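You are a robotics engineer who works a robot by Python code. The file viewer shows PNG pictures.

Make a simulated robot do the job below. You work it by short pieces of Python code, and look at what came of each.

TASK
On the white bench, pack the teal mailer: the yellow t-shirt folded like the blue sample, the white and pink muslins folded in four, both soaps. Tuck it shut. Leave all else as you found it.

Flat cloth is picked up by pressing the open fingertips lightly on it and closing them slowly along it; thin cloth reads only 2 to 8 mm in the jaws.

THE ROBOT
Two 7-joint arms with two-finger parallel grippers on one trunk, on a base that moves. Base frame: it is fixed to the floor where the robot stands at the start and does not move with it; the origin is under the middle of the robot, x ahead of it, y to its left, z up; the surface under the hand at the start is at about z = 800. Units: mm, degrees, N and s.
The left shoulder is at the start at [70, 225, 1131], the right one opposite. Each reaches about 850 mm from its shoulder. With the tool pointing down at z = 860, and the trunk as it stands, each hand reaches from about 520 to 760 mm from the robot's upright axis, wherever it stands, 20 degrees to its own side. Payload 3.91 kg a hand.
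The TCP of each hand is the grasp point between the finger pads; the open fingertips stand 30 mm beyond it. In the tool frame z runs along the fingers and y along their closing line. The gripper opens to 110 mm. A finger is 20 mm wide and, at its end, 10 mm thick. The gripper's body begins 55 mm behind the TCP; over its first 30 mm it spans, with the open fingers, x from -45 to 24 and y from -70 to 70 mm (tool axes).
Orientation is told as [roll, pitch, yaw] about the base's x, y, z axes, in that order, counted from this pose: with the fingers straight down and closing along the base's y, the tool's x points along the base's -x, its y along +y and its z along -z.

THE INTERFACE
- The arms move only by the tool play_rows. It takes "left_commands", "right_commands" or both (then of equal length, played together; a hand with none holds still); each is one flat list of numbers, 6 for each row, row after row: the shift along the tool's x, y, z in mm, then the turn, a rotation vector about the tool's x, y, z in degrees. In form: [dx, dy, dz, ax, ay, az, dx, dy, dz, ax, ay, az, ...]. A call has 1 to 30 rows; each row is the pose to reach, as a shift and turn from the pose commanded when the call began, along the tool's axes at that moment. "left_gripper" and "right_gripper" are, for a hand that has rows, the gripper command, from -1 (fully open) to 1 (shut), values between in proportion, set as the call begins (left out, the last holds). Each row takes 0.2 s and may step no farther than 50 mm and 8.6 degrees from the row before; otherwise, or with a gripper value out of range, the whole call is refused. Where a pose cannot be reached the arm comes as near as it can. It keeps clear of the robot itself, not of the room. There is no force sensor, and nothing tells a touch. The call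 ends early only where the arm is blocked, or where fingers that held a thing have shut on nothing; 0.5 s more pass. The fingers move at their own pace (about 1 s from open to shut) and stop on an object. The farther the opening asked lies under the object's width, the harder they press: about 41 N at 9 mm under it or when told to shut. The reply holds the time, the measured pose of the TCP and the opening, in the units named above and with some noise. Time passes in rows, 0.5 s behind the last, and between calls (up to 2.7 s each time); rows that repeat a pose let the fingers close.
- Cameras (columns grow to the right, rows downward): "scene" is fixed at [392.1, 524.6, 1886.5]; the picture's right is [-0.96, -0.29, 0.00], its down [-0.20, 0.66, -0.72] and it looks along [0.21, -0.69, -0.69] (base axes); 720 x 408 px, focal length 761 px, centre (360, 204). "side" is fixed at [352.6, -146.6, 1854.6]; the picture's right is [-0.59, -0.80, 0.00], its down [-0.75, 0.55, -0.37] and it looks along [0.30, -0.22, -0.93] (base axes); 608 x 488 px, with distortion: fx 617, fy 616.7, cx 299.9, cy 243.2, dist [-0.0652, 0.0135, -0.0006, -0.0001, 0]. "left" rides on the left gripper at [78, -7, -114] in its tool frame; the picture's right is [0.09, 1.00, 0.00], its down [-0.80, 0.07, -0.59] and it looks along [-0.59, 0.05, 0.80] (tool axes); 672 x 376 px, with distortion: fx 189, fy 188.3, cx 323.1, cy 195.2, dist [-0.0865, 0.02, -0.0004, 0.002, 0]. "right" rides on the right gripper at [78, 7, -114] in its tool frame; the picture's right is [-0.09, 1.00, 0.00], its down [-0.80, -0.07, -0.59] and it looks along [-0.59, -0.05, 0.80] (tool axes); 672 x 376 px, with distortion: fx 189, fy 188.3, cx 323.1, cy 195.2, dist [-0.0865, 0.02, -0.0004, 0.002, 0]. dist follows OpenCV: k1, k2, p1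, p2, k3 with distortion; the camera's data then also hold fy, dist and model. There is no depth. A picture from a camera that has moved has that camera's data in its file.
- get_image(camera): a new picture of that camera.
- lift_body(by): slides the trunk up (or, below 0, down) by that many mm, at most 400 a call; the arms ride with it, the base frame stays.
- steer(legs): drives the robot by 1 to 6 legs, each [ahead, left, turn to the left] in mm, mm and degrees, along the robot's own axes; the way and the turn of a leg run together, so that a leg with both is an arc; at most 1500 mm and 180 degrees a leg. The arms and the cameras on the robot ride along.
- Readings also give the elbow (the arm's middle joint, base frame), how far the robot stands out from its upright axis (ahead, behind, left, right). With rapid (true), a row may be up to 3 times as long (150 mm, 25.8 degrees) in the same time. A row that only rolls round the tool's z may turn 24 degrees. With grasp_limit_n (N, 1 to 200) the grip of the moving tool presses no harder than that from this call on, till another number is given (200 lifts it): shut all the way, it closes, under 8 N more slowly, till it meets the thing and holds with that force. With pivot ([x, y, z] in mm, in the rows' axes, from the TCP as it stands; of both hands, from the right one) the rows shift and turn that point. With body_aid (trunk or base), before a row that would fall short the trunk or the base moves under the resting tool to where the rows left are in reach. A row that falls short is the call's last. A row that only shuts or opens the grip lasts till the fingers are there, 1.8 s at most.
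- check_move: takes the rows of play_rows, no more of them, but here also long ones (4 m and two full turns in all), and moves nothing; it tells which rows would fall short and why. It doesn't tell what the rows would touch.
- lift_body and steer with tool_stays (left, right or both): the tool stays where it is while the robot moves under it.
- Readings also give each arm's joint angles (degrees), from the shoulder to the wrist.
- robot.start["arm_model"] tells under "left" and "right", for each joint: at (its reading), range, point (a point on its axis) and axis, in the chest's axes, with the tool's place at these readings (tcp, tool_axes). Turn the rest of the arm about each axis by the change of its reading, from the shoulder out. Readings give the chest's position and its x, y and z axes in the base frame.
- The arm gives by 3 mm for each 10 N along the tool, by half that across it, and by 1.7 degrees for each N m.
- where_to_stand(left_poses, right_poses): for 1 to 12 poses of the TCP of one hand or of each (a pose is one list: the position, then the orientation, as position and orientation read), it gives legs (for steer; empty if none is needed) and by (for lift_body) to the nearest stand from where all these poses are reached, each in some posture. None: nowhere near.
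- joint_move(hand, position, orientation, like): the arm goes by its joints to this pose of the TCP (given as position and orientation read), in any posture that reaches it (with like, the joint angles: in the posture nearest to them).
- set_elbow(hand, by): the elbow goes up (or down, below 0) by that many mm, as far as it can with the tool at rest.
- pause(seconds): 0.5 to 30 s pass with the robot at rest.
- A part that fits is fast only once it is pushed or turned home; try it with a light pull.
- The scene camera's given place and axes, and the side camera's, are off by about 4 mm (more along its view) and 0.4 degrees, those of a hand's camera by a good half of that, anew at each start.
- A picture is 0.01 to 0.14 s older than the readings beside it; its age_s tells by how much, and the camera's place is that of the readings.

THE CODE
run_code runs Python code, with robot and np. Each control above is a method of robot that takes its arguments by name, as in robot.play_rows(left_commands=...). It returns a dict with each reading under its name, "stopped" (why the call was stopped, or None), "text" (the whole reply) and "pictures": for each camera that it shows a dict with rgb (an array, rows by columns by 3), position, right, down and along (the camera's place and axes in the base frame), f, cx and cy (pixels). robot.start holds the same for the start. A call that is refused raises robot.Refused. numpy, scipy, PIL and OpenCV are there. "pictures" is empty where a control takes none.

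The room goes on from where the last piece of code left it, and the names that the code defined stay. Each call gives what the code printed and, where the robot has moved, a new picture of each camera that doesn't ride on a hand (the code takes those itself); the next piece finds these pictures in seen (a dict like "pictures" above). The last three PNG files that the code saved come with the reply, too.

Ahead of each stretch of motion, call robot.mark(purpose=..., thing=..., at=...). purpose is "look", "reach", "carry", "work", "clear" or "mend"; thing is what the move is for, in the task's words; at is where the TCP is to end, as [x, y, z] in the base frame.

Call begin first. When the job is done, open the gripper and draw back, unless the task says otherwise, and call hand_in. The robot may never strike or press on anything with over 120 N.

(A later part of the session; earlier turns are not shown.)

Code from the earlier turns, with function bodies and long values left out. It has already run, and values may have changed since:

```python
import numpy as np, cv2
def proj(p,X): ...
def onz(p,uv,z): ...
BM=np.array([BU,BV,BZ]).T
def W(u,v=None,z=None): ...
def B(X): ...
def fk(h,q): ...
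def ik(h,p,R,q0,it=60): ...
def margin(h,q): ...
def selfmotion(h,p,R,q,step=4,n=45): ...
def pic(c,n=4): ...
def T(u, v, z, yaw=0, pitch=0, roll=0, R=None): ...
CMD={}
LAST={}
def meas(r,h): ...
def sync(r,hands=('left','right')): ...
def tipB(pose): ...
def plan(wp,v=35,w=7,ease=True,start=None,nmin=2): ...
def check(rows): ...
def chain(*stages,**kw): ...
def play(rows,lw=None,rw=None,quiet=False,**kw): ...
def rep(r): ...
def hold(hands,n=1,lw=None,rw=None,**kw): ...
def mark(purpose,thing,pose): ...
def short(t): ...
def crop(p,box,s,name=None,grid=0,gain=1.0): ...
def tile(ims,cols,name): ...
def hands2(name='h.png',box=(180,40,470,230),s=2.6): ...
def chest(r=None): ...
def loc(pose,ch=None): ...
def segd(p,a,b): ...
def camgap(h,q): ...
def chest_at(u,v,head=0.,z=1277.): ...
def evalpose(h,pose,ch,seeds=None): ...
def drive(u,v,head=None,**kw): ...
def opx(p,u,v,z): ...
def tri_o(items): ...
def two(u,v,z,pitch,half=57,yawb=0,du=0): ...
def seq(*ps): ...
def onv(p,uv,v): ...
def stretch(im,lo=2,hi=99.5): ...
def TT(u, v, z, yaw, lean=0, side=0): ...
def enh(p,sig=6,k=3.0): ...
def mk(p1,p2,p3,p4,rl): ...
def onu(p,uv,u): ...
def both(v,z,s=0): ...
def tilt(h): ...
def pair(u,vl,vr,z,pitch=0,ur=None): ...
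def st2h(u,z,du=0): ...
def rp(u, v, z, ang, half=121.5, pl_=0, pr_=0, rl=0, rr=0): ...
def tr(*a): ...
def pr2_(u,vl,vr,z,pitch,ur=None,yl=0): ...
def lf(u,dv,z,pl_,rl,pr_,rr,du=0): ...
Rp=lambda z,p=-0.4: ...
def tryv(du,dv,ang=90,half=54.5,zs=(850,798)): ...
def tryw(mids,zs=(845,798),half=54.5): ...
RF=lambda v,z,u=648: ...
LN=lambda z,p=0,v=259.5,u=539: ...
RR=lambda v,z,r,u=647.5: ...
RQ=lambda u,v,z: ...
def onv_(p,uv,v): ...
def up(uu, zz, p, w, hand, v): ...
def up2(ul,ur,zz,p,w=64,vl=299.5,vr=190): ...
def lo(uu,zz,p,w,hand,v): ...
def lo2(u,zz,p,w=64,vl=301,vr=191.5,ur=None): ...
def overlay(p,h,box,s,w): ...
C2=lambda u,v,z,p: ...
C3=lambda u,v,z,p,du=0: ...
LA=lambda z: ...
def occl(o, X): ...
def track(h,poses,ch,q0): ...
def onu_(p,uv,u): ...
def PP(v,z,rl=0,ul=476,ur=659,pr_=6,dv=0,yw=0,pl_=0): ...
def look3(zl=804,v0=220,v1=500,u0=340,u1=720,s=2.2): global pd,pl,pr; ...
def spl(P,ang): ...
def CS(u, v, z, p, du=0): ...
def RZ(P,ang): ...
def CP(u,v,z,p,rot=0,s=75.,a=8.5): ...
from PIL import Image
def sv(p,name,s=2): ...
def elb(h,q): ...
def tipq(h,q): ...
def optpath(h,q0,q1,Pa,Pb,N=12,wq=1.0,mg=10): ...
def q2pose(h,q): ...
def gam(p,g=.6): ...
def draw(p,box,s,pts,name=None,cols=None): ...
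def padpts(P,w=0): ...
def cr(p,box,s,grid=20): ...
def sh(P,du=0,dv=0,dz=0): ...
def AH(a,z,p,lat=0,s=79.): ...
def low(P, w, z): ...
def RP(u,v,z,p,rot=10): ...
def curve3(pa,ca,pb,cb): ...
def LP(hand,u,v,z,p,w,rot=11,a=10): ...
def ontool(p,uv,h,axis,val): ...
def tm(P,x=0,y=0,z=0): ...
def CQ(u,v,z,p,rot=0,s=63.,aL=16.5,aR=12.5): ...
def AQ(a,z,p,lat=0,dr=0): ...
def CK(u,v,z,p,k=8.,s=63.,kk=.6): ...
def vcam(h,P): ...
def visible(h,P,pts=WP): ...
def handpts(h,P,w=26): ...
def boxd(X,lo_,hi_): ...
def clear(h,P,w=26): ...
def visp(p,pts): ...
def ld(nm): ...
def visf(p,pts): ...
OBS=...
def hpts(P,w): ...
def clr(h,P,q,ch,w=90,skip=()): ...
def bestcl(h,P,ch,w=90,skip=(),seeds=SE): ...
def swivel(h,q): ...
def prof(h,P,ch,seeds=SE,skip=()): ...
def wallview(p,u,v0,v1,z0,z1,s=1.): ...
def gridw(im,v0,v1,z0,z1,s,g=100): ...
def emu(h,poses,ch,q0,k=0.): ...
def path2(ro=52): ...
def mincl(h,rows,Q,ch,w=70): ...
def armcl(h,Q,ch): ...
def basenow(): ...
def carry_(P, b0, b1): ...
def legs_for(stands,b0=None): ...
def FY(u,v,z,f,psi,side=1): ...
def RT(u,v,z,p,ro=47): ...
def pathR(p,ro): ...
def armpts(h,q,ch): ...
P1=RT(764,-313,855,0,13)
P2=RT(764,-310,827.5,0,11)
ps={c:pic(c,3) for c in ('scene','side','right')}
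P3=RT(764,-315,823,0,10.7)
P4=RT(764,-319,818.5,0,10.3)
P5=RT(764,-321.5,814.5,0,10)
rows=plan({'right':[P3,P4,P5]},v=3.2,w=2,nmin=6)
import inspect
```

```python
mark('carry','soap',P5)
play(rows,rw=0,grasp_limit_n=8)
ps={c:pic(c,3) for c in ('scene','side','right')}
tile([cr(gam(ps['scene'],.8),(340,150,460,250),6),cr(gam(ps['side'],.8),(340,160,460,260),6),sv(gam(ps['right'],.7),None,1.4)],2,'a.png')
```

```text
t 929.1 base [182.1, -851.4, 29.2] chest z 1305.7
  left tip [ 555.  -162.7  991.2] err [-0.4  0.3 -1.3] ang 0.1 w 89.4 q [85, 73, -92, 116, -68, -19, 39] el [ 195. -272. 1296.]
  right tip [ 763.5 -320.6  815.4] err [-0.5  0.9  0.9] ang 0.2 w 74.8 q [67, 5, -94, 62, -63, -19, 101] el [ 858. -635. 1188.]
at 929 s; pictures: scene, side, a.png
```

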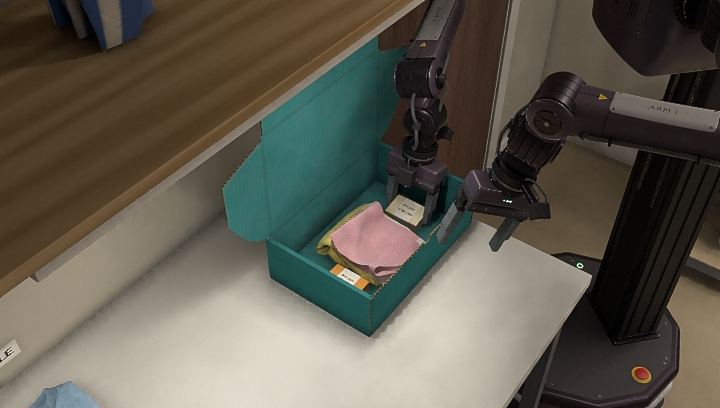

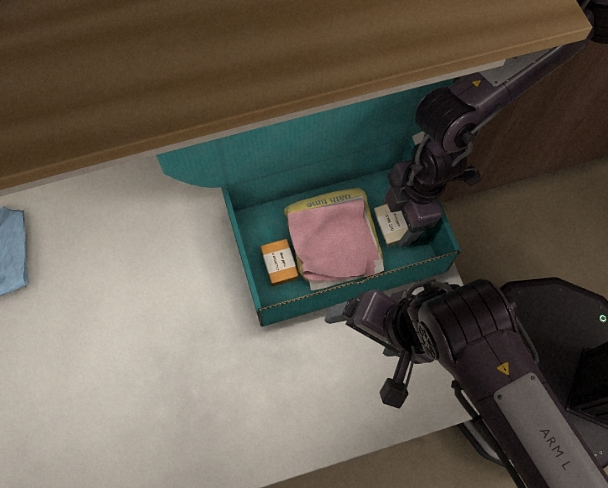

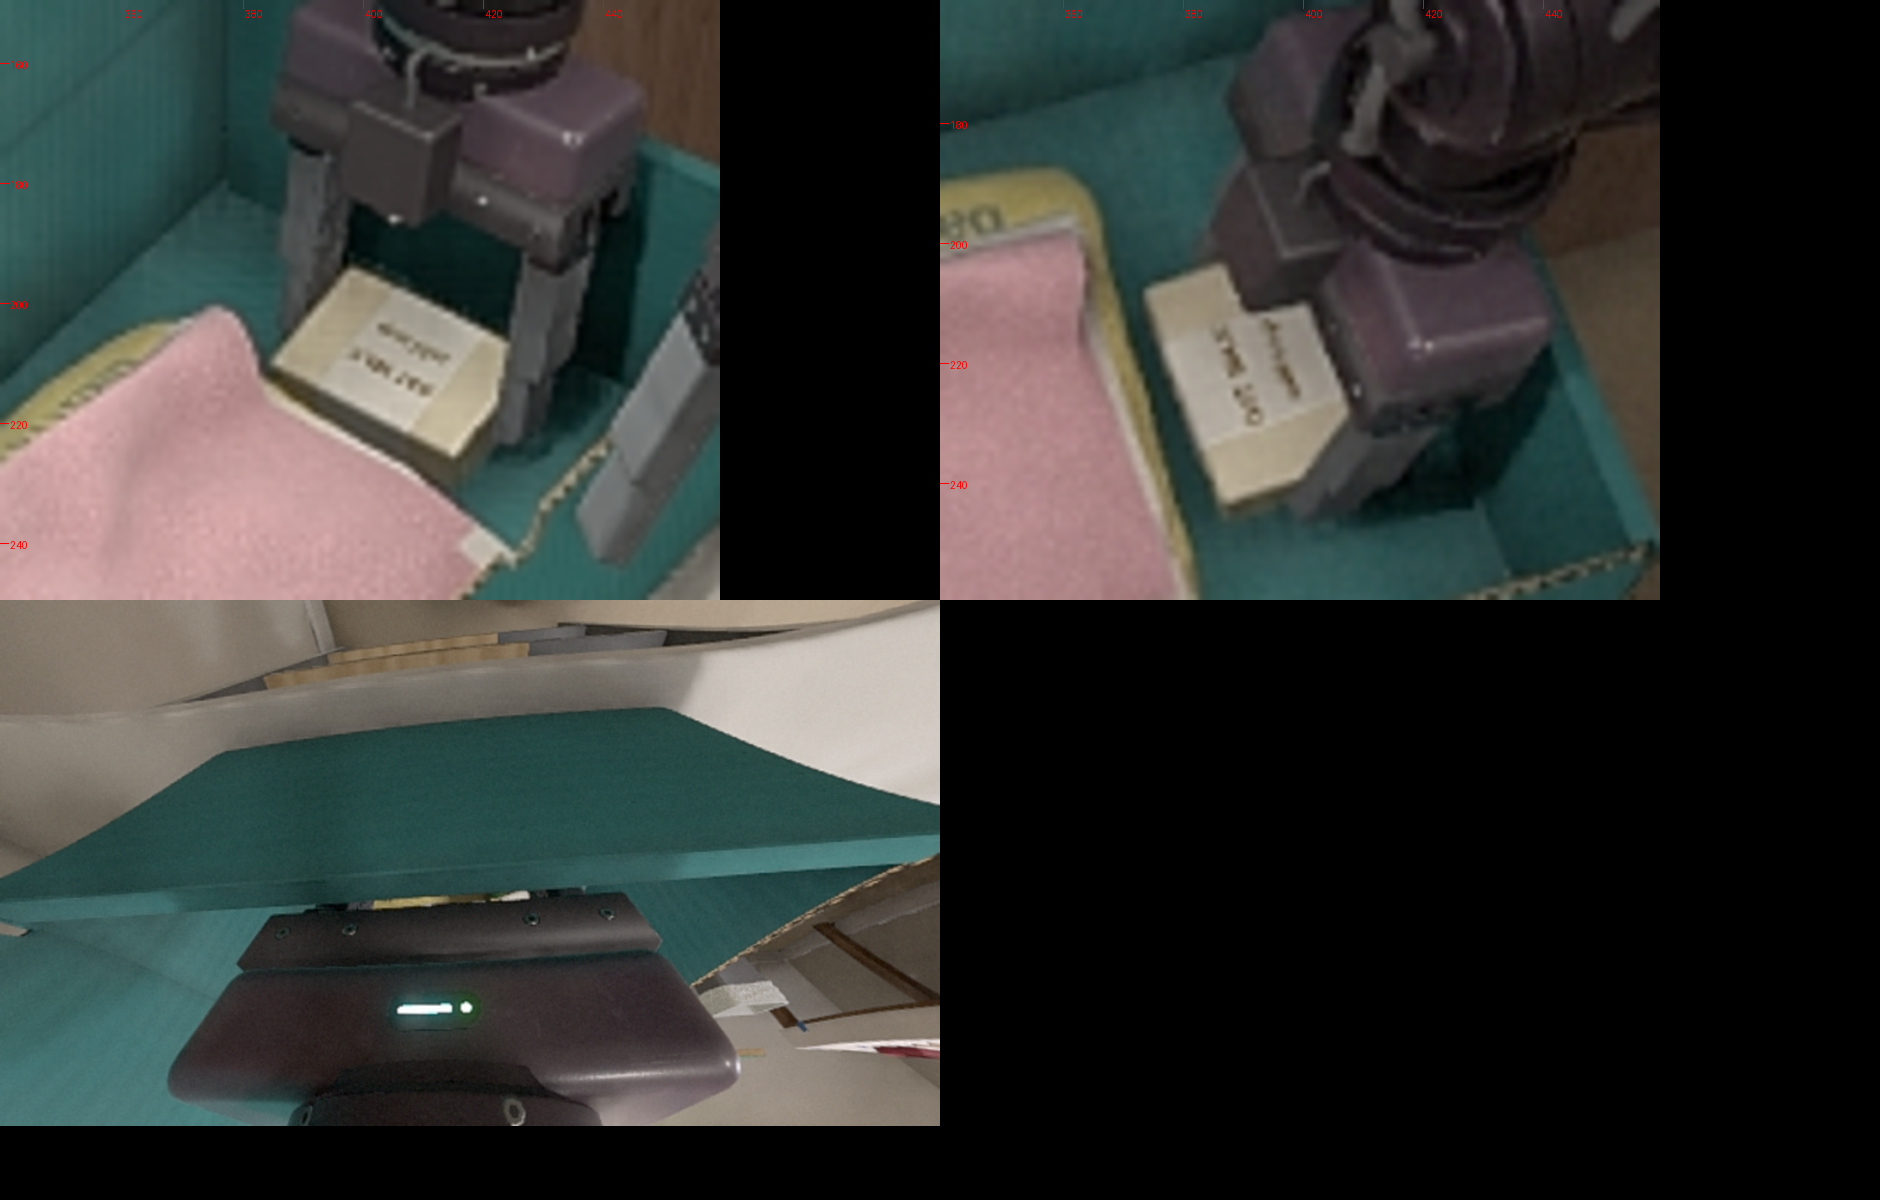

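```python
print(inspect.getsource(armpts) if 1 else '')
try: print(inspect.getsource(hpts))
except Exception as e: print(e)
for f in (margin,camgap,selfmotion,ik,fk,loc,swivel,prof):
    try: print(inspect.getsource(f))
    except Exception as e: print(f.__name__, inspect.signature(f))
ch=chest(); 
for h in ('left','right'):
    t,Rr,pts,axs=fk(h,np.array(LAST['r'][h+'_joint angles']))
    print(h,[B(ch[0]+ch[1]@p).round() for p in pts])
```

```text
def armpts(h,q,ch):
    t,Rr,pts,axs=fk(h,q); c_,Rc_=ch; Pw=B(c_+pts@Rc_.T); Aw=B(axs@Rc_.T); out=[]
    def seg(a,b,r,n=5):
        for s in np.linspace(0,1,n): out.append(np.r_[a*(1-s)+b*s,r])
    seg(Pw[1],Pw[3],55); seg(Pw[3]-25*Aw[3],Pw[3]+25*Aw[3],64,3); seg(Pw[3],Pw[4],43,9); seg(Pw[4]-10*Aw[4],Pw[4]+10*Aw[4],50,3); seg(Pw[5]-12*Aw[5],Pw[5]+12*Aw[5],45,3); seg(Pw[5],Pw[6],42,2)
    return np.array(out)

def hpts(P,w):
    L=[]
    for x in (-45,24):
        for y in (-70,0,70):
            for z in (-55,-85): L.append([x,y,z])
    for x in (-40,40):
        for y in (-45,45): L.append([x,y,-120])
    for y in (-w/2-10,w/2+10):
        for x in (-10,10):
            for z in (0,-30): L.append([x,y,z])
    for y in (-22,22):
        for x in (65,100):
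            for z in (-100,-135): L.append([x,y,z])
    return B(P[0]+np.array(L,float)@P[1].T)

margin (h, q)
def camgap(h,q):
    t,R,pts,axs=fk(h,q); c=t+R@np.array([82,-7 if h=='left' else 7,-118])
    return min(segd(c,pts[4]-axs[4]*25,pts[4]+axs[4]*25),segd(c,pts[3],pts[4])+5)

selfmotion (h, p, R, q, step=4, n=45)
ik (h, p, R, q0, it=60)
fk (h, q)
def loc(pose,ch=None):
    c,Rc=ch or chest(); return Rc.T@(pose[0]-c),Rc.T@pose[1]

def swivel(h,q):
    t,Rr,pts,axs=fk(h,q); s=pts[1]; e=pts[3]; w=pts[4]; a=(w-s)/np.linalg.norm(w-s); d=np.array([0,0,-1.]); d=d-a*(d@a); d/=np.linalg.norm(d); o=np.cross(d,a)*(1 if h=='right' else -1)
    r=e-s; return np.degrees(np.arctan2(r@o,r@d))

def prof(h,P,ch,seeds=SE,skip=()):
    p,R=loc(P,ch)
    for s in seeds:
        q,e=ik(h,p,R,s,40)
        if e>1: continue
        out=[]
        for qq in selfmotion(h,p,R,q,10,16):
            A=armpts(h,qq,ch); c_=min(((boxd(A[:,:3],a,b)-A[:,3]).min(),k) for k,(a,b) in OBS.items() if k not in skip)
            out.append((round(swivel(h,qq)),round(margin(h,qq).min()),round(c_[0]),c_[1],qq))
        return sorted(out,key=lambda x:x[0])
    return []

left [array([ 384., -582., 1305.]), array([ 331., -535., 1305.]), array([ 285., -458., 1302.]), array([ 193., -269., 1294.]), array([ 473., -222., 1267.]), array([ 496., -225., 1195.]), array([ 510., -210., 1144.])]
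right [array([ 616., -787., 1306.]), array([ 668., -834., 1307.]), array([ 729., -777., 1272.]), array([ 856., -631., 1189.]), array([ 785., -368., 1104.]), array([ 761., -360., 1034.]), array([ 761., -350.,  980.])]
at 929 s; pictures: none, as the robot has not moved
```

```python
UH,ZH=881.,904.
VC={'left':-47.,'right':-371.}; SG={'left':1,'right':-1}
def dvec(h,th): a=np.radians(th); return np.array([-np.sin(a),SG[h]*np.cos(a)])
def nvec(h,th): a=np.radians(th); return np.array([np.cos(a),SG[h]*np.sin(a)])
def HP(h,xy,z,ga,p):
    d=dvec(h,ga); pr=np.radians(p); f=np.r_[-d*np.sin(pr),-np.cos(pr)]
    y=np.cross([0,0,1.],np.r_[-d,0]); x=np.cross(y,f); R=BM@np.array([x,y,f]).T
    return T(xy[0],xy[1],z,R=R)
def fork(h,th,z,p,x=55): return HP(h,np.array([UH,VC[h]])+x*dvec(h,th),z,th,p)
def hook(h,th,ga,z,p,w=45,s=25):
    E=np.array([UH,VC[h]])+93*dvec(h,th)+2*nvec(h,th)
    return HP(h,E-s*dvec(h,ga)-w/2*nvec(h,ga),z,ga,p)
print(np.round(HP('left',(800,0),1000,90,60)[1]-T(800,0,1000,pitch=60)[1],3))
Q0={'left':np.array(LAST['r']['left_joint angles']),'right':np.array(LAST['r']['right_joint angles'])}
for cz in (1150,1220,1300):
  for p in (50,65,80):
    ch=chest_at(160,-209,-19.5,cz)
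    out=[]
    for P in (hook('left',0,40,1040,p),fork('left',45,1040,p),fork('left',90,1040,p),fork('left',125,1040,p)):
        pr=prof('left',P,ch,skip=('wing','wing2'))
        good=[x for x in pr if x[1]>=5 and x[2]>15]
        out.append('%s'%('--' if not good else '%d..%d m%d'%(good[0][0],good[-1][0],max(x[1] for x in good))))
    print(cz,p,out)
print(swivel('left',Q0['left']),swivel('right',Q0['right']))
```

```text
[[ 0.  0.  0.]
 [-0.  0. -0.]
 [ 0.  0.  0.]]
1150 50 ['47..124 m39', '46..118 m42', '-8..20 m24', '26..60 m8']
1150 65 ['24..120 m54', '20..115 m52', '-11..103 m34', '42..89 m12']
1150 80 ['2..121 m67', '-1..116 m52', '-16..115 m29', '--']
1220 50 ['36..126 m45', '37..121 m45', '4..93 m34', '21..72 m13']
1220 65 ['15..125 m57', '10..120 m54', '-15..111 m34', '57..90 m16']
1220 80 ['0..127 m71', '-4..124 m55', '-15..122 m34', '4..4 m6']
1300 50 ['-52..131 m49', '21..126 m51', '-15..107 m44', '42..60 m21']
1300 65 ['-59..132 m60', '-7..128 m59', '-18..119 m39', '67..82 m21']
1300 80 ['-16..133 m63', '-15..133 m62', '-18..127 m43', '0..15 m8']
92.39844464386017 83.68403278732976
at 929 s; pictures: none, as the robot has not moved
```

```python
b0=basenow()
stands=[(125,-520,5),(152,-209,0)]
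legs,samp=legs_for(stands); print(np.round(legs,1))
print([round(np.hypot(s[0]-420,s[1]+370)) for s in samp])
ch0=chest()
Pr=[RT(764,-323,850,0,10),RT(760,-330,930,0,14),T(735,-365,1000,yaw=92,pitch=0,roll=26)]
rows=plan({'right':Pr},v=38,w=7)
Q=emu('right',rows['right'],ch0,Q0['right']); print([ (q.round().astype(int).tolist(),round(e,1)) for q,e in Q[-1:]])
print([clr('right',P,q,ch0,92,skip=('box',)) for P,(q,e) in zip(rows['right'],Q)])
qr=Q[-1][0]
for s in samp:
    ch=chest_at(s[0],s[1],s[2]-19.5,1305)
    Pl=carry_(CMD['left'],b0,s); Prr=carry_(Pr[-1],b0,s)
    print(np.round(s),tipB(Pl).round(),clr('left',Pl,Q0['left'],ch,90),tipB(Prr).round(),clr('right',Prr,qr,ch,92))
```

```text
[[-199.8  355.9  -43.7]
 [  40.6  309.6   -5. ]]
[359, 347, 337, 329, 325, 324, 326, 331, 313, 300, 290, 285, 285, 290, 299, 313]
[([76, 25, -82, 108, -74, -27, 122], np.float64(0.0))]
[(22, 'wing-arm'), (30, 'lid-arm'), (32, 'lid-arm'), (35, 'lid-arm'), (54, 'lid-arm'), (47, 'shelf-arm'), (42, 'shelf-arm')]
[ 407. -729.   43.] [ 561. -162.  993.] (148, 'box-hand') [ 720. -380. 1000.] (41, 'shelf-arm')
[ 359. -711.   38.] [ 566. -162.  993.] (145, 'box-hand') [ 704. -394. 1000.] (41, 'shelf-arm')
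[ 313. -689.   32.] [ 571. -162.  993.] (143, 'box-hand') [ 687. -406. 1000.] (42, 'shelf-arm')
[ 269. -663.   27.] [ 577. -163.  993.] (142, 'box-hand') [ 668. -417. 1000.] (48, 'shelf-arm')
[ 228. -632.   21.] [ 582. -164.  993.] (140, 'box-hand') [ 649. -426. 1000.] (58, 'shelf-arm')
[ 190. -598.   16.] [ 587. -166.  993.] (139, 'box-hand') [ 629. -433. 1000.] (75, 'shelf-arm')
[ 156. -561.   10.] [ 592. -168.  993.] (138, 'box-hand') [ 608. -438. 1000.] (97, 'shelf-arm')
[ 125. -520.    5.] [ 597. -170.  993.] (138, 'box-hand') [ 587. -440. 1000.] (122, 'shelf-arm')
[ 127. -481.    4.] [ 602. -137.  993.] (137, 'box-hand') [ 590. -407. 1000.] (120, 'shelf-arm')
[ 129. -442.    4.] [ 608. -103.  993.] (137, 'box-hand') [ 593. -373. 1000.] (119, 'shelf-arm')
[ 132. -403.    3.] [615. -69. 993.] (137, 'box-hand') [ 596. -339. 1000.] (117, 'shelf-arm')
[ 135. -364.    2.] [622. -35. 993.] (133, 'box-hand') [ 600. -305. 1000.] (114, 'shelf-arm')
[ 139. -325.    2.] [629.  -2. 993.] (127, 'shelf-arm') [ 604. -271. 1000.] (112, 'shelf-arm')
[ 143. -287.    1.] [636.  32. 993.] (121, 'shelf-arm') [ 609. -237. 1000.] (109, 'shelf-arm')
[ 147. -248.    1.] [644.  65. 993.] (114, 'shelf-arm') [ 614. -204. 1000.] (106, 'shelf-arm')
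[ 152. -209.    0.] [652.  98. 993.] (107, 'shelf-arm') [ 619. -170. 1000.] (103, 'shelf-arm')
at 929 s; pictures: none, as the robot has not moved
```

```python
Pr=[RT(764,-323,850,0,10),RT(760,-332,930,0,15),T(738,-385,1000,yaw=92,pitch=0,roll=30)]
rows=plan({'right':Pr},v=38,w=7)
Q=emu('right',rows['right'],ch0,Q0['right']); print([ (q.round().astype(int).tolist(),round(e,1)) for q,e in Q[-1:]])
print([clr('right',P,q,ch0,92,skip=('box',)) for P,(q,e) in zip(rows['right'],Q)]); print(check(rows))
mark('clear','soap',Pr[-1])
hold(['right'],1,rw=94,grasp_limit_n=200)
play(rows)
ps={c:pic(c,3) for c in ('scene','side','right','left')}
tile([cr(gam(ps['scene'],.8),(220,30,500,340),3),cr(gam(ps['side'],.8),(200,100,480,340),3.4),sv(gam(ps['right'],.7),None,1.4)],2,'a.png')
```

```text
[([74, 32, -82, 116, -70, -31, 121], np.float64(0.0))]
[(22, 'wing-arm'), (30, 'lid-arm'), (32, 'lid-arm'), (37, 'lid-arm'), (55, 'lid-hand'), (54, 'shelf-arm'), (51, 'shelf-arm')]
every row is in reach
t 930.7 base [182.1, -851.4, 29.2] chest z 1305.7
  left tip [ 555.  -162.7  991.4] err [-0.4  0.3 -1.1] ang 0.1 w 89.4 q [85, 73, -92, 116, -68, -19, 40] el [ 194. -273. 1296.]
  right tip [ 763.8 -321.2  814.2] err [-0.2  0.3 -0.3] ang 0.2 w 93.8 q [67, 5, -94, 62, -63, -19, 101] el [ 858. -635. 1187.]
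t 932.6 base [182.1, -851.4, 29.2] chest z 1304.8
  left tip [ 555.1 -162.3  991.1] err [-0.3  0.7 -1.4] ang 0.1 w 89.4 q [85, 73, -92, 116, -68, -19, 39] el [ 194. -273. 1295.]
  right tip [ 738.2 -384.  1000.2] err [0.2 1.  0.2] ang 0.2 w 93.8 q [75, 31, -83, 116, -70, -31, 122] el [ 945. -735. 1240.]
at 933 s; pictures: scene, side, a.png
```

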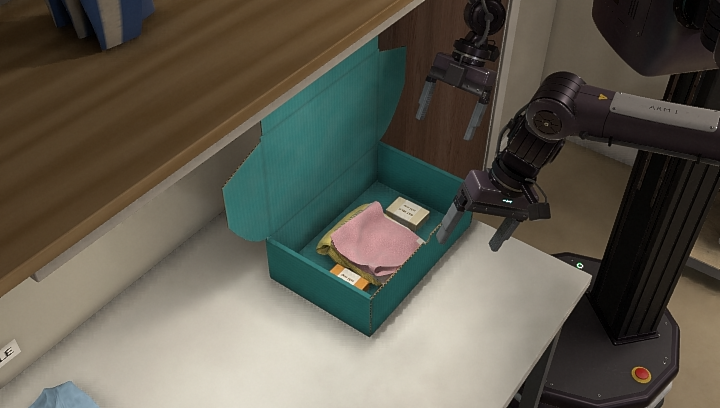

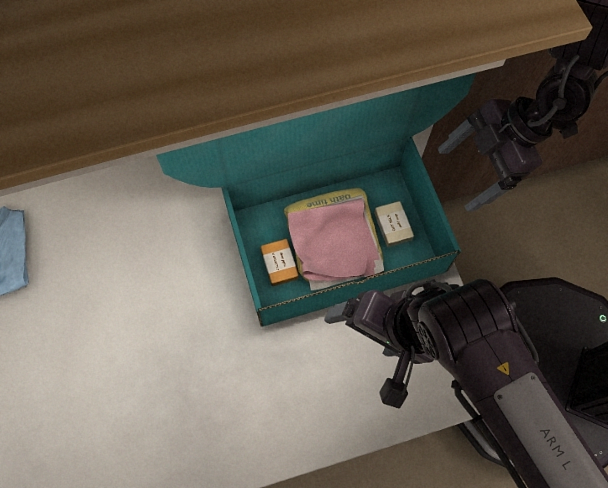

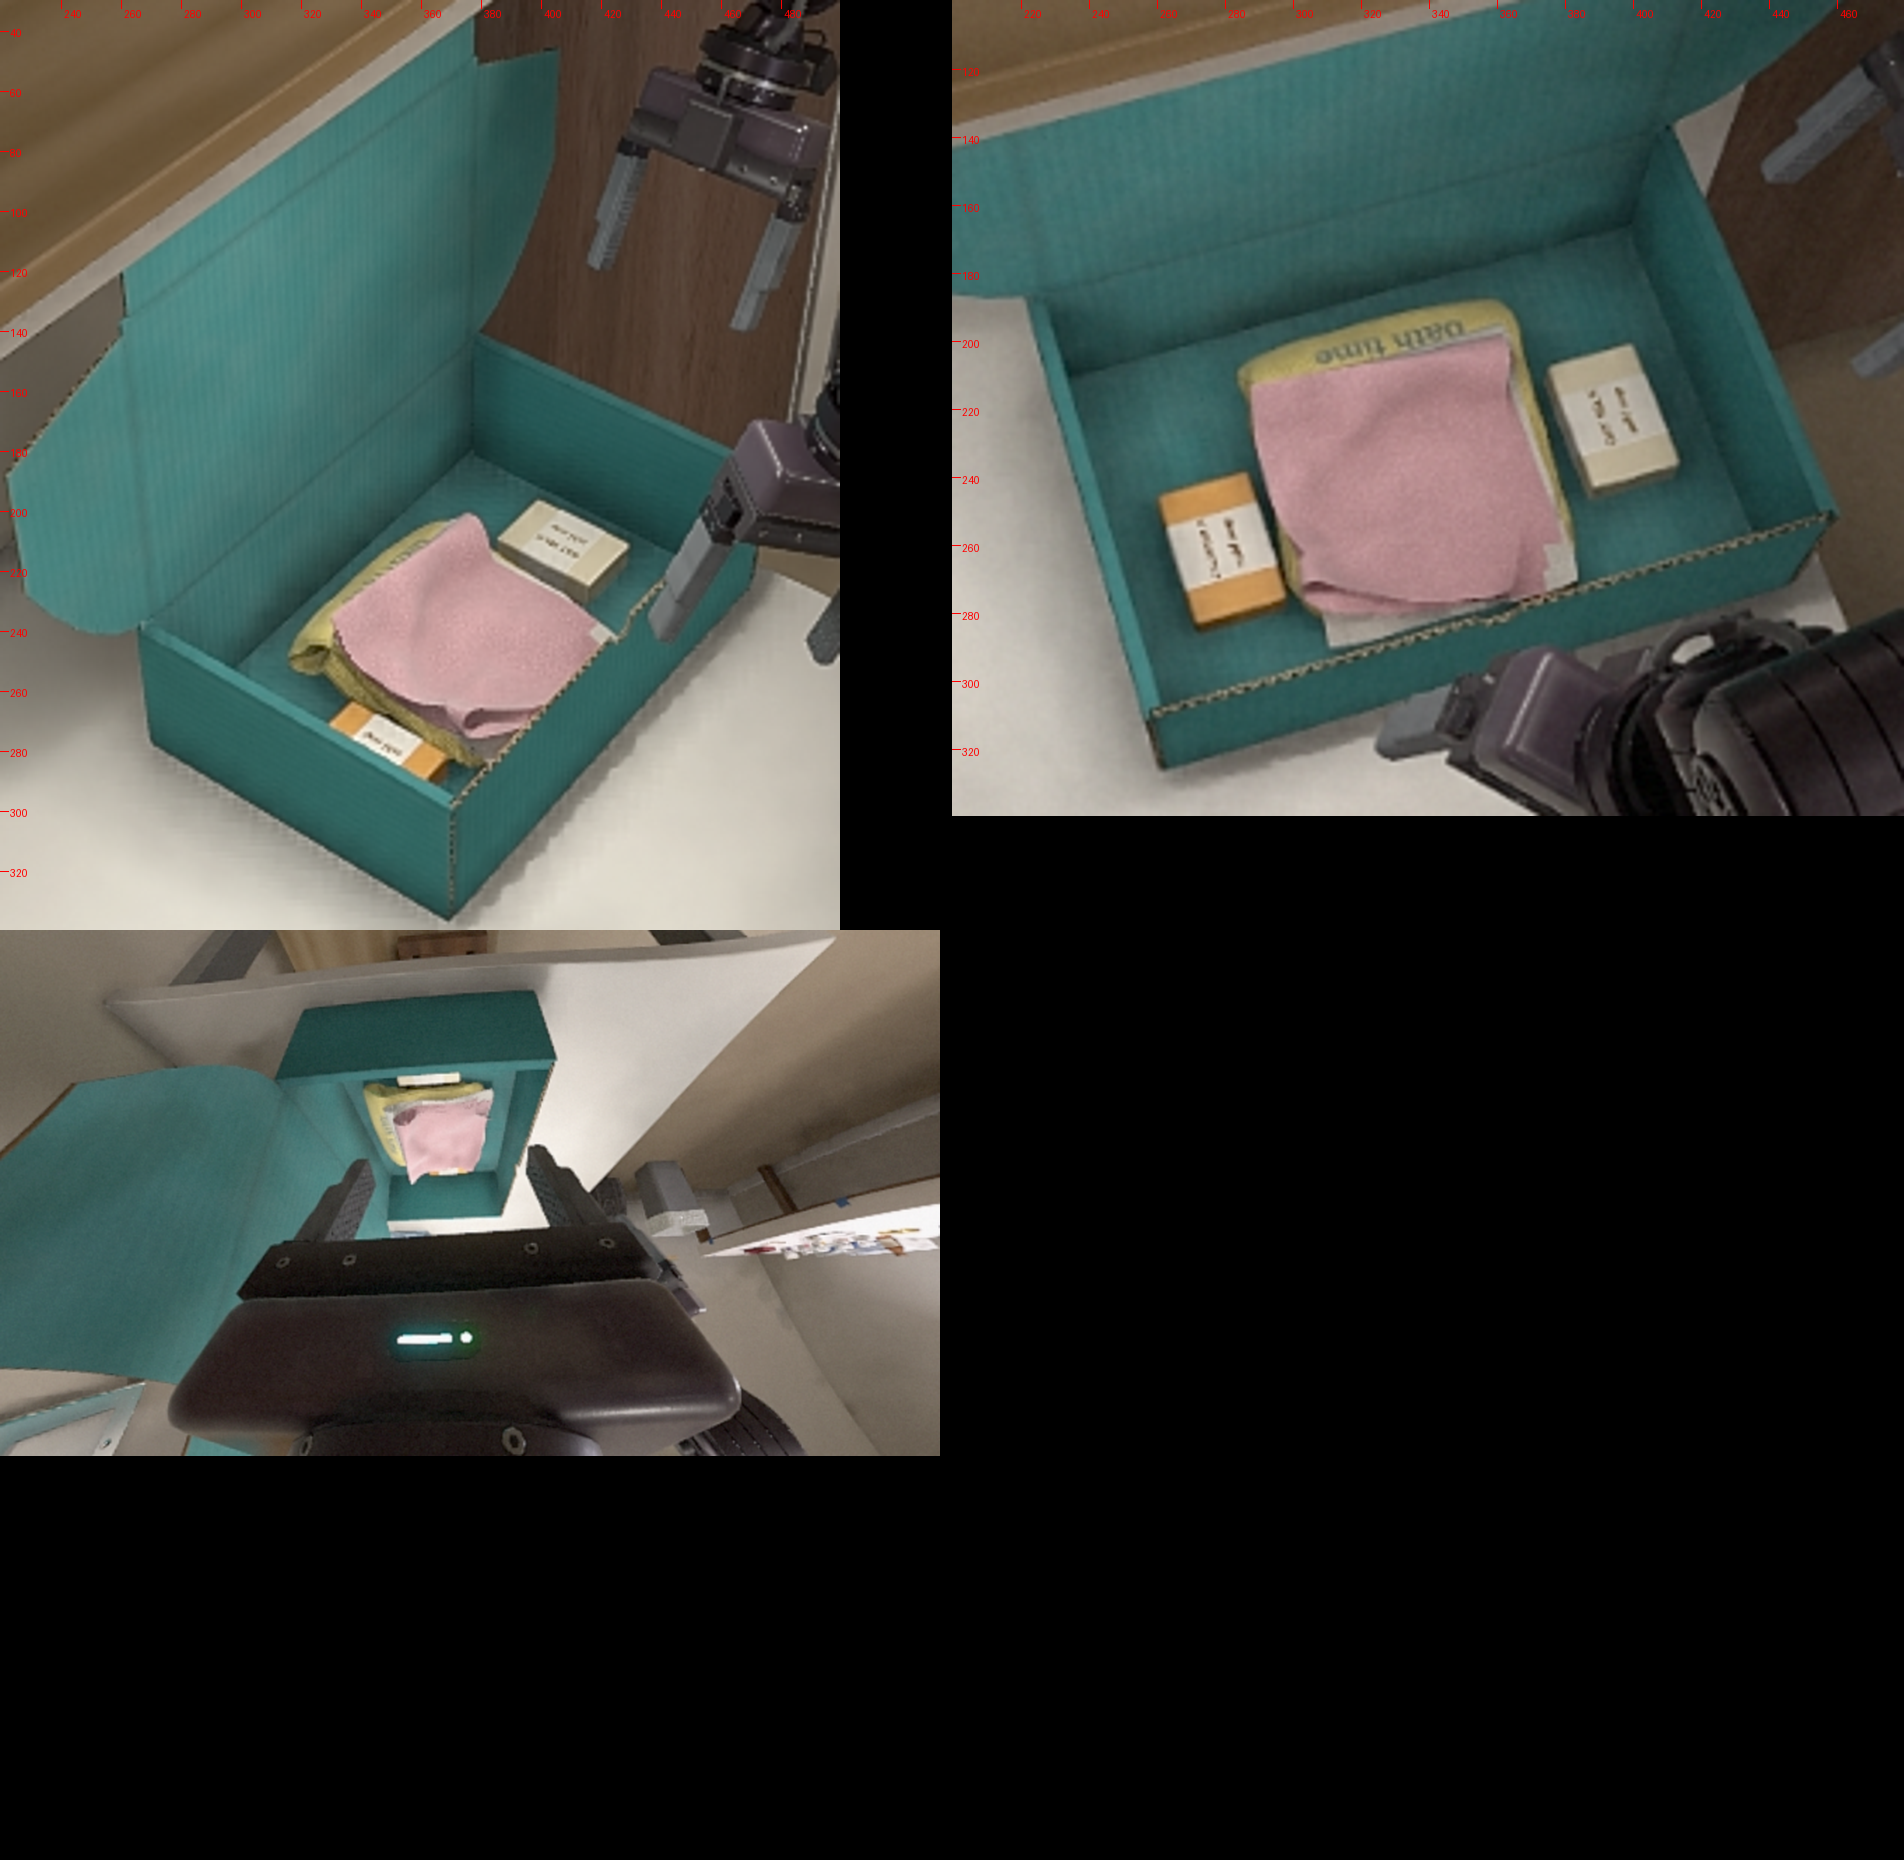

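```python
PS_R=ps={c:pic(c,6) for c in ('scene','side','right','left')}
tile([cr(gam(ps['right'],.7),(180,30,420,230),4),cr(gam(ps['side'],.8),(280,220,400,310),8),cr(gam(ps['left'],.7),(260,90,460,270),4.5)],2,'a.png')
```

```text
at 933 s; pictures: a.png
```

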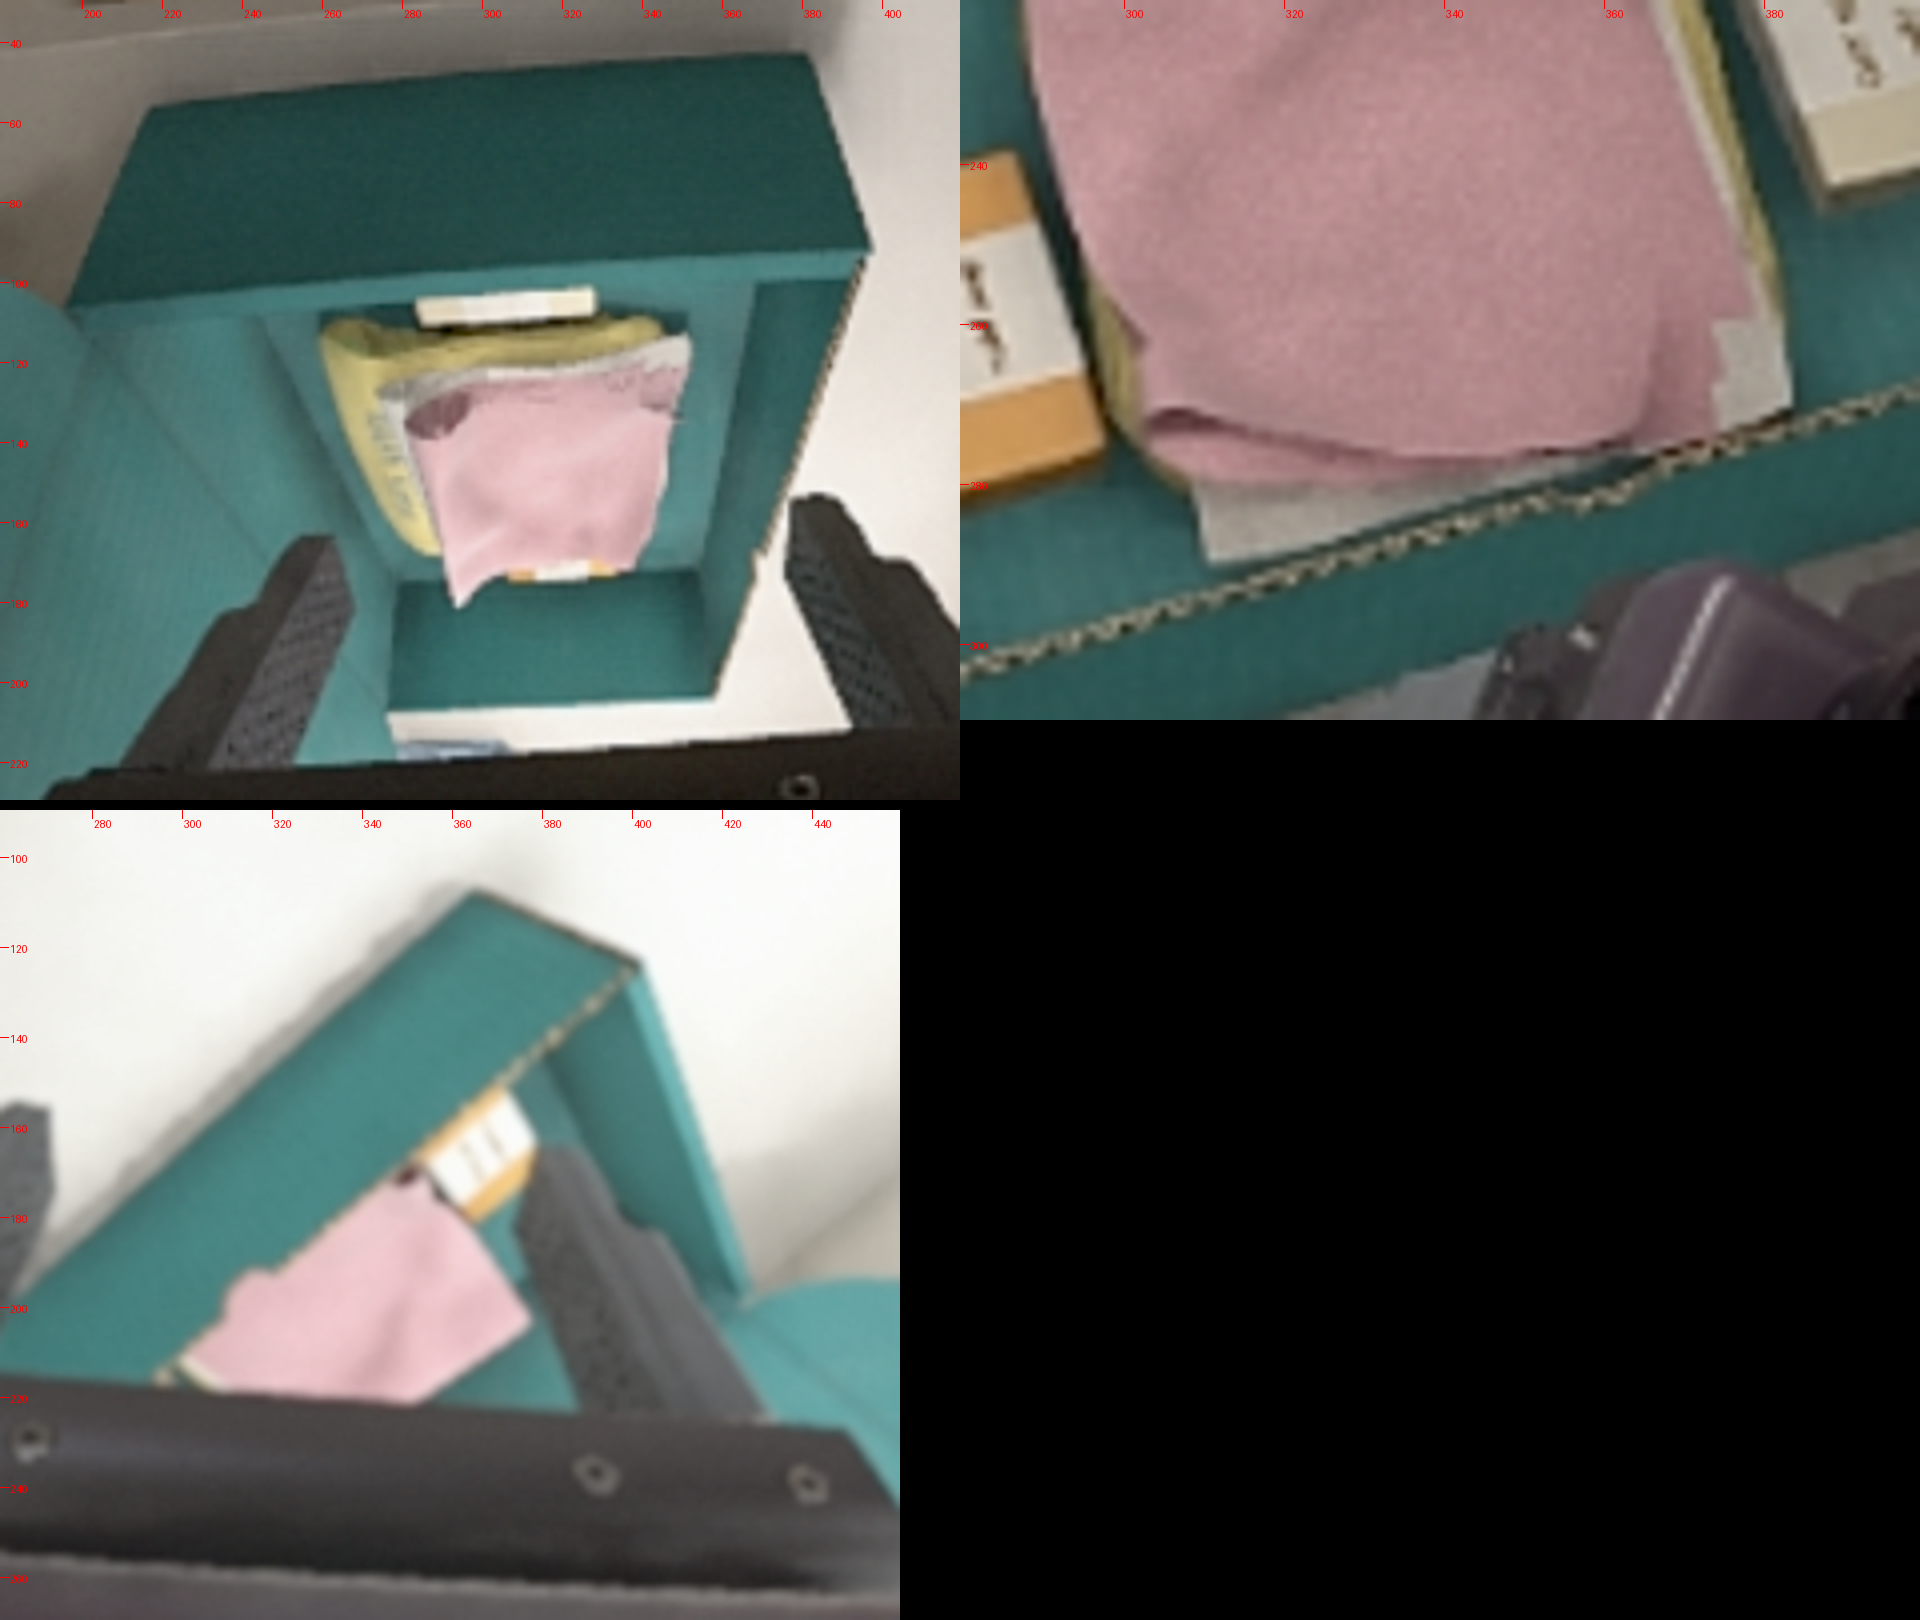

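```python
p=ps['right']
for uv,z in (((196,105.5),903),((397.5,91.5),903),((216.5,56),800),((381,43),800),((358,203),903),((276.5,207.5),903),((352,113),830)):
    print(uv,B(onz(p,uv,z)).round(1))
p=ps['left']
for uv,z in (((402.5,122.5),903),((365,107),800),((426,197),903)):
    print(uv,B(onz(p,uv,z)).round(1))
b0=basenow(); qr=np.array(LAST['r']['right_joint angles']); ql=np.array(LAST['r']['left_joint angles'])
stands=[(125,-520,5),(152,-209,0)]
legs,samp=legs_for(stands); print(np.round(legs,1))
for s in samp[::2]:
    ch=chest_at(s[0],s[1],s[2]-19.5,1305)
    Pl=carry_(CMD['left'],b0,s); Prr=carry_(CMD['right'],b0,s)
    print(np.round(s),tipB(Pl).round(),clr('left',Pl,ql,ch,90),tipB(Prr).round(),clr('right',Prr,qr,ch,92))
```

```text
(196, 105.5) [ 880.1 -383.2  903. ]
(397.5, 91.5) [ 650.1 -381.9  903. ]
(216.5, 56) [ 881.1 -381.7  800. ]
(381, 43) [ 650.4 -380.6  800. ]
(358, 203) [654.  -43.4 903. ]
(276.5, 207.5) [879.6 -35.6 903. ]
(352, 113) [ 685.1 -286.3  830. ]
(402.5, 122.5) [655.2 -31.  903. ]
(365, 107) [655.9 -32.7 800. ]
(426, 197) [884.3 -34.3 903. ]
[[-199.8  355.9  -43.7]
 [  40.6  309.6   -5. ]]
[ 407. -729.   43.] [ 561. -162.  993.] (148, 'box-hand') [ 721. -401. 1000.] (48, 'shelf-arm')
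[ 313. -689.   32.] [ 571. -162.  993.] (143, 'box-hand') [ 684. -426. 1000.] (49, 'shelf-arm')
[ 228. -632.   21.] [ 582. -164.  993.] (140, 'box-hand') [ 642. -445. 1000.] (71, 'shelf-arm')
[ 156. -561.   10.] [ 592. -168.  993.] (138, 'box-hand') [ 598. -455. 1000.] (116, 'shelf-arm')
[ 127. -481.    4.] [ 602. -137.  993.] (137, 'box-hand') [ 578. -423. 1000.] (143, 'shelf-arm')
[ 132. -403.    3.] [615. -69. 993.] (137, 'box-hand') [ 584. -355. 1000.] (129, 'box-hand')
[ 139. -325.    2.] [629.  -2. 993.] (126, 'shelf-arm') [ 592. -287. 1000.] (124, 'box-hand')
[ 147. -248.    1.] [644.  65. 993.] (113, 'shelf-arm') [ 601. -219. 1000.] (122, 'box-hand')
at 933 s; pictures: none, as the robot has not moved
```

```python
stands=[(120,-515,4),(152,-209,0)]
mark('reach','teal mailer lid',carry_(CMD['right'],b0,stands[-1]))
legs,samp=legs_for(stands[:1]); r=robot.steer(legs=legs); sync(r); print(r['stopped'],np.round(basenow(),1))
if not r['stopped']:
    legs,samp=legs_for(stands[1:]); print([round(np.hypot(s[0]-420,s[1]+370)) for s in samp])
    if min(np.hypot(s[0]-420,s[1]+370) for s in samp)>280:
        r=robot.steer(legs=legs); sync(r); print(r['stopped'],np.round(basenow(),1))
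rep(LAST['r'])
ps={c:pic(c,4) for c in ('scene','side','right','left')}
tile([sv(gam(ps['left'],.7),None,1.45),sv(gam(ps['right'],.7),None,1.45)],2,'a.png')
```

```text
None [ 117.6 -513.8    3.8]
[317, 303, 293, 288, 287, 291, 300, 313]
None [ 1.489e+02 -2.062e+02  1.000e-01]
t 938.6 base [71.5, -244.1, -19.4] chest z 1304.8
  left tip [647.4 103.6 991.1] err [0. 0. 0.] ang 0.0 w 89.4 q [85, 73, -92, 116, -68, -19, 39] el [ 325.  299. 1295.]
  right tip [ 603.7 -180.7  999.5] err [0. 0. 0.] ang 0.0 w 93.8 q [75, 31, -83, 116, -70, -31, 122] el [ 480. -568. 1240.]
at 939 s; pictures: scene, side, a.png
```

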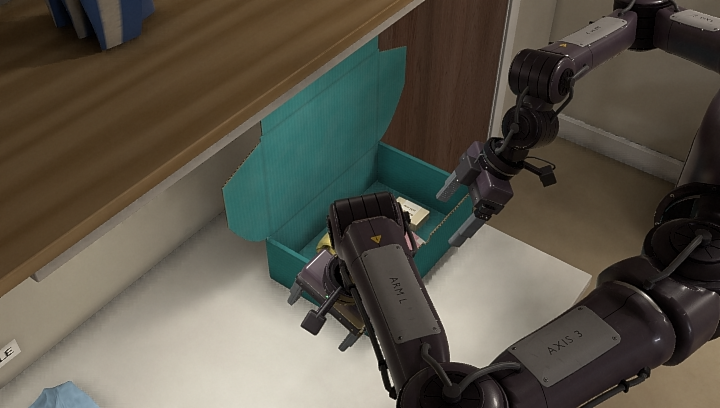

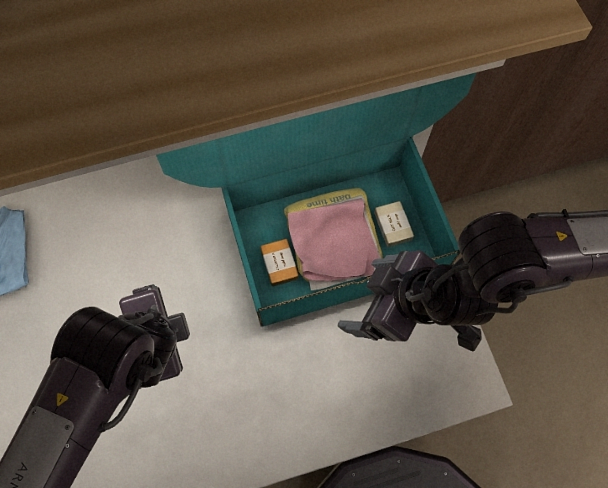

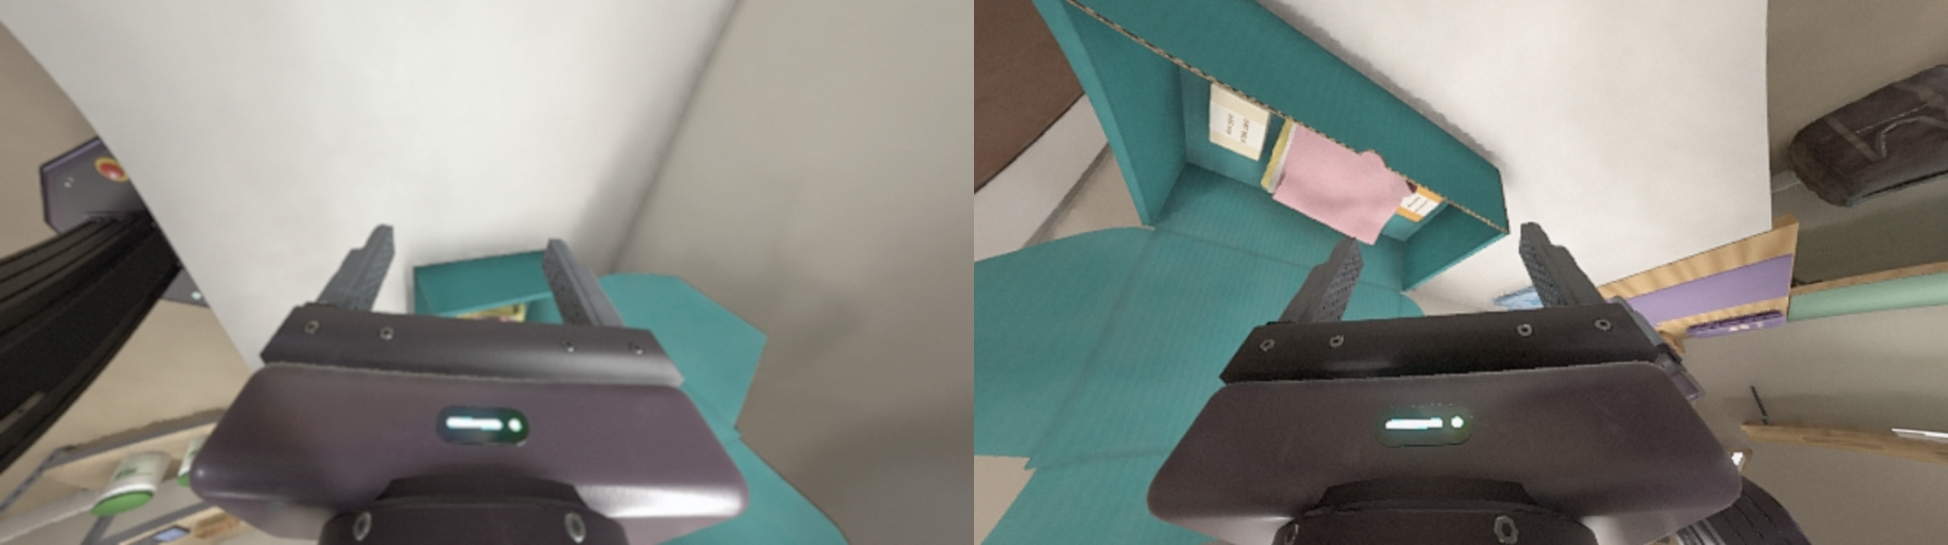

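```python
from PIL import ImageDraw
LL=224.; FL=82.
WO=np.array([(0,1),(7,1),(26,10),(49,31),(75,64),(92,96),(93,183),(0,217)],float)
def lidf(phi):
    a=np.radians(phi); return np.array([-np.sin(a),0,np.cos(a)]),np.array([-np.cos(a),0,-np.sin(a)])
def LPt(phi,x,y,v):
    ey,en=lidf(phi); return np.array([UH,v,ZH])+y*ey+x*en
def wingpt(h,phi,th,x,y):
    a=np.radians(th); return LPt(phi,x*np.sin(a),y,VC[h]+SG[h]*x*np.cos(a))
def flappt(phi,be,r,v):
    a=np.radians(be); return LPt(phi,r*np.sin(a),LL+r*np.cos(a),v)
BOX=dict(u0=653.,u1=884.,v0=-383.,v1=-32.5,z1=903.,t=10.)
def outlines(phi,tl,trr,be):
    L=[[LPt(phi,0,0,VC['left']),LPt(phi,0,LL,VC['left']),LPt(phi,0,LL,VC['right']),LPt(phi,0,0,VC['right']),LPt(phi,0,0,VC['left'])]]
    for h,th in (('left',tl),('right',trr)): L.append([wingpt(h,phi,th,x,y) for x,y in WO])
    L.append([flappt(phi,be,0,VC['left']-1),flappt(phi,be,FL,VC['left']-1),flappt(phi,be,FL,VC['right']+1),flappt(phi,be,0,VC['right']+1)])
    b=BOX
    for z in (800,b['z1']): L.append([np.array(x,float) for x in ((b['u0'],b['v0'],z),(b['u0'],b['v1'],z),(b['u1'],b['v1'],z),(b['u1'],b['v0'],z),(b['u0'],b['v0'],z))])
    return L
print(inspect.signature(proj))
def ovl(p,st,box=None,s=2,g=.7,col=(255,255,0)):
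    H_,W_=p['rgb'].shape[:2]; box=box or (0,0,W_,H_)
    im=Image.fromarray(gam(p,g)['rgb']).crop(box).resize((int((box[2]-box[0])*s),int((box[3]-box[1])*s)),Image.LANCZOS); d=ImageDraw.Draw(im)
    if st is None: return im
    for l in outlines(*st):
        for a,b in zip(l[:-1],l[1:]):
            n=max(2,int(np.linalg.norm(b-a)/6))
            for t in np.linspace(0,1,n):
                X=W(*(a*(1-t)+b*t)); dd=X-np.array(p['position']); zc=dd@np.array(p['along'])
                if zc<15 or np.linalg.norm(dd)/zc>3: continue
                q=np.array(proj(p,X)).ravel(); x,y=(q[0]+.5-box[0])*s,(q[1]+.5-box[1])*s
                d.ellipse((x-1,y-1,x+1,y+1),fill=col)
    return im
st=(0,0,0,0)
tile([ovl(ps['left'],st,s=1.45),ovl(ps['right'],st,s=1.45),ovl(PS_R['scene'],st,(200,20,520,350),2.6),ovl(ps['side'],st,(140,60,500,340),2.6)],2,'a.png')
```

```text
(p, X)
at 939 s; pictures: a.png
```

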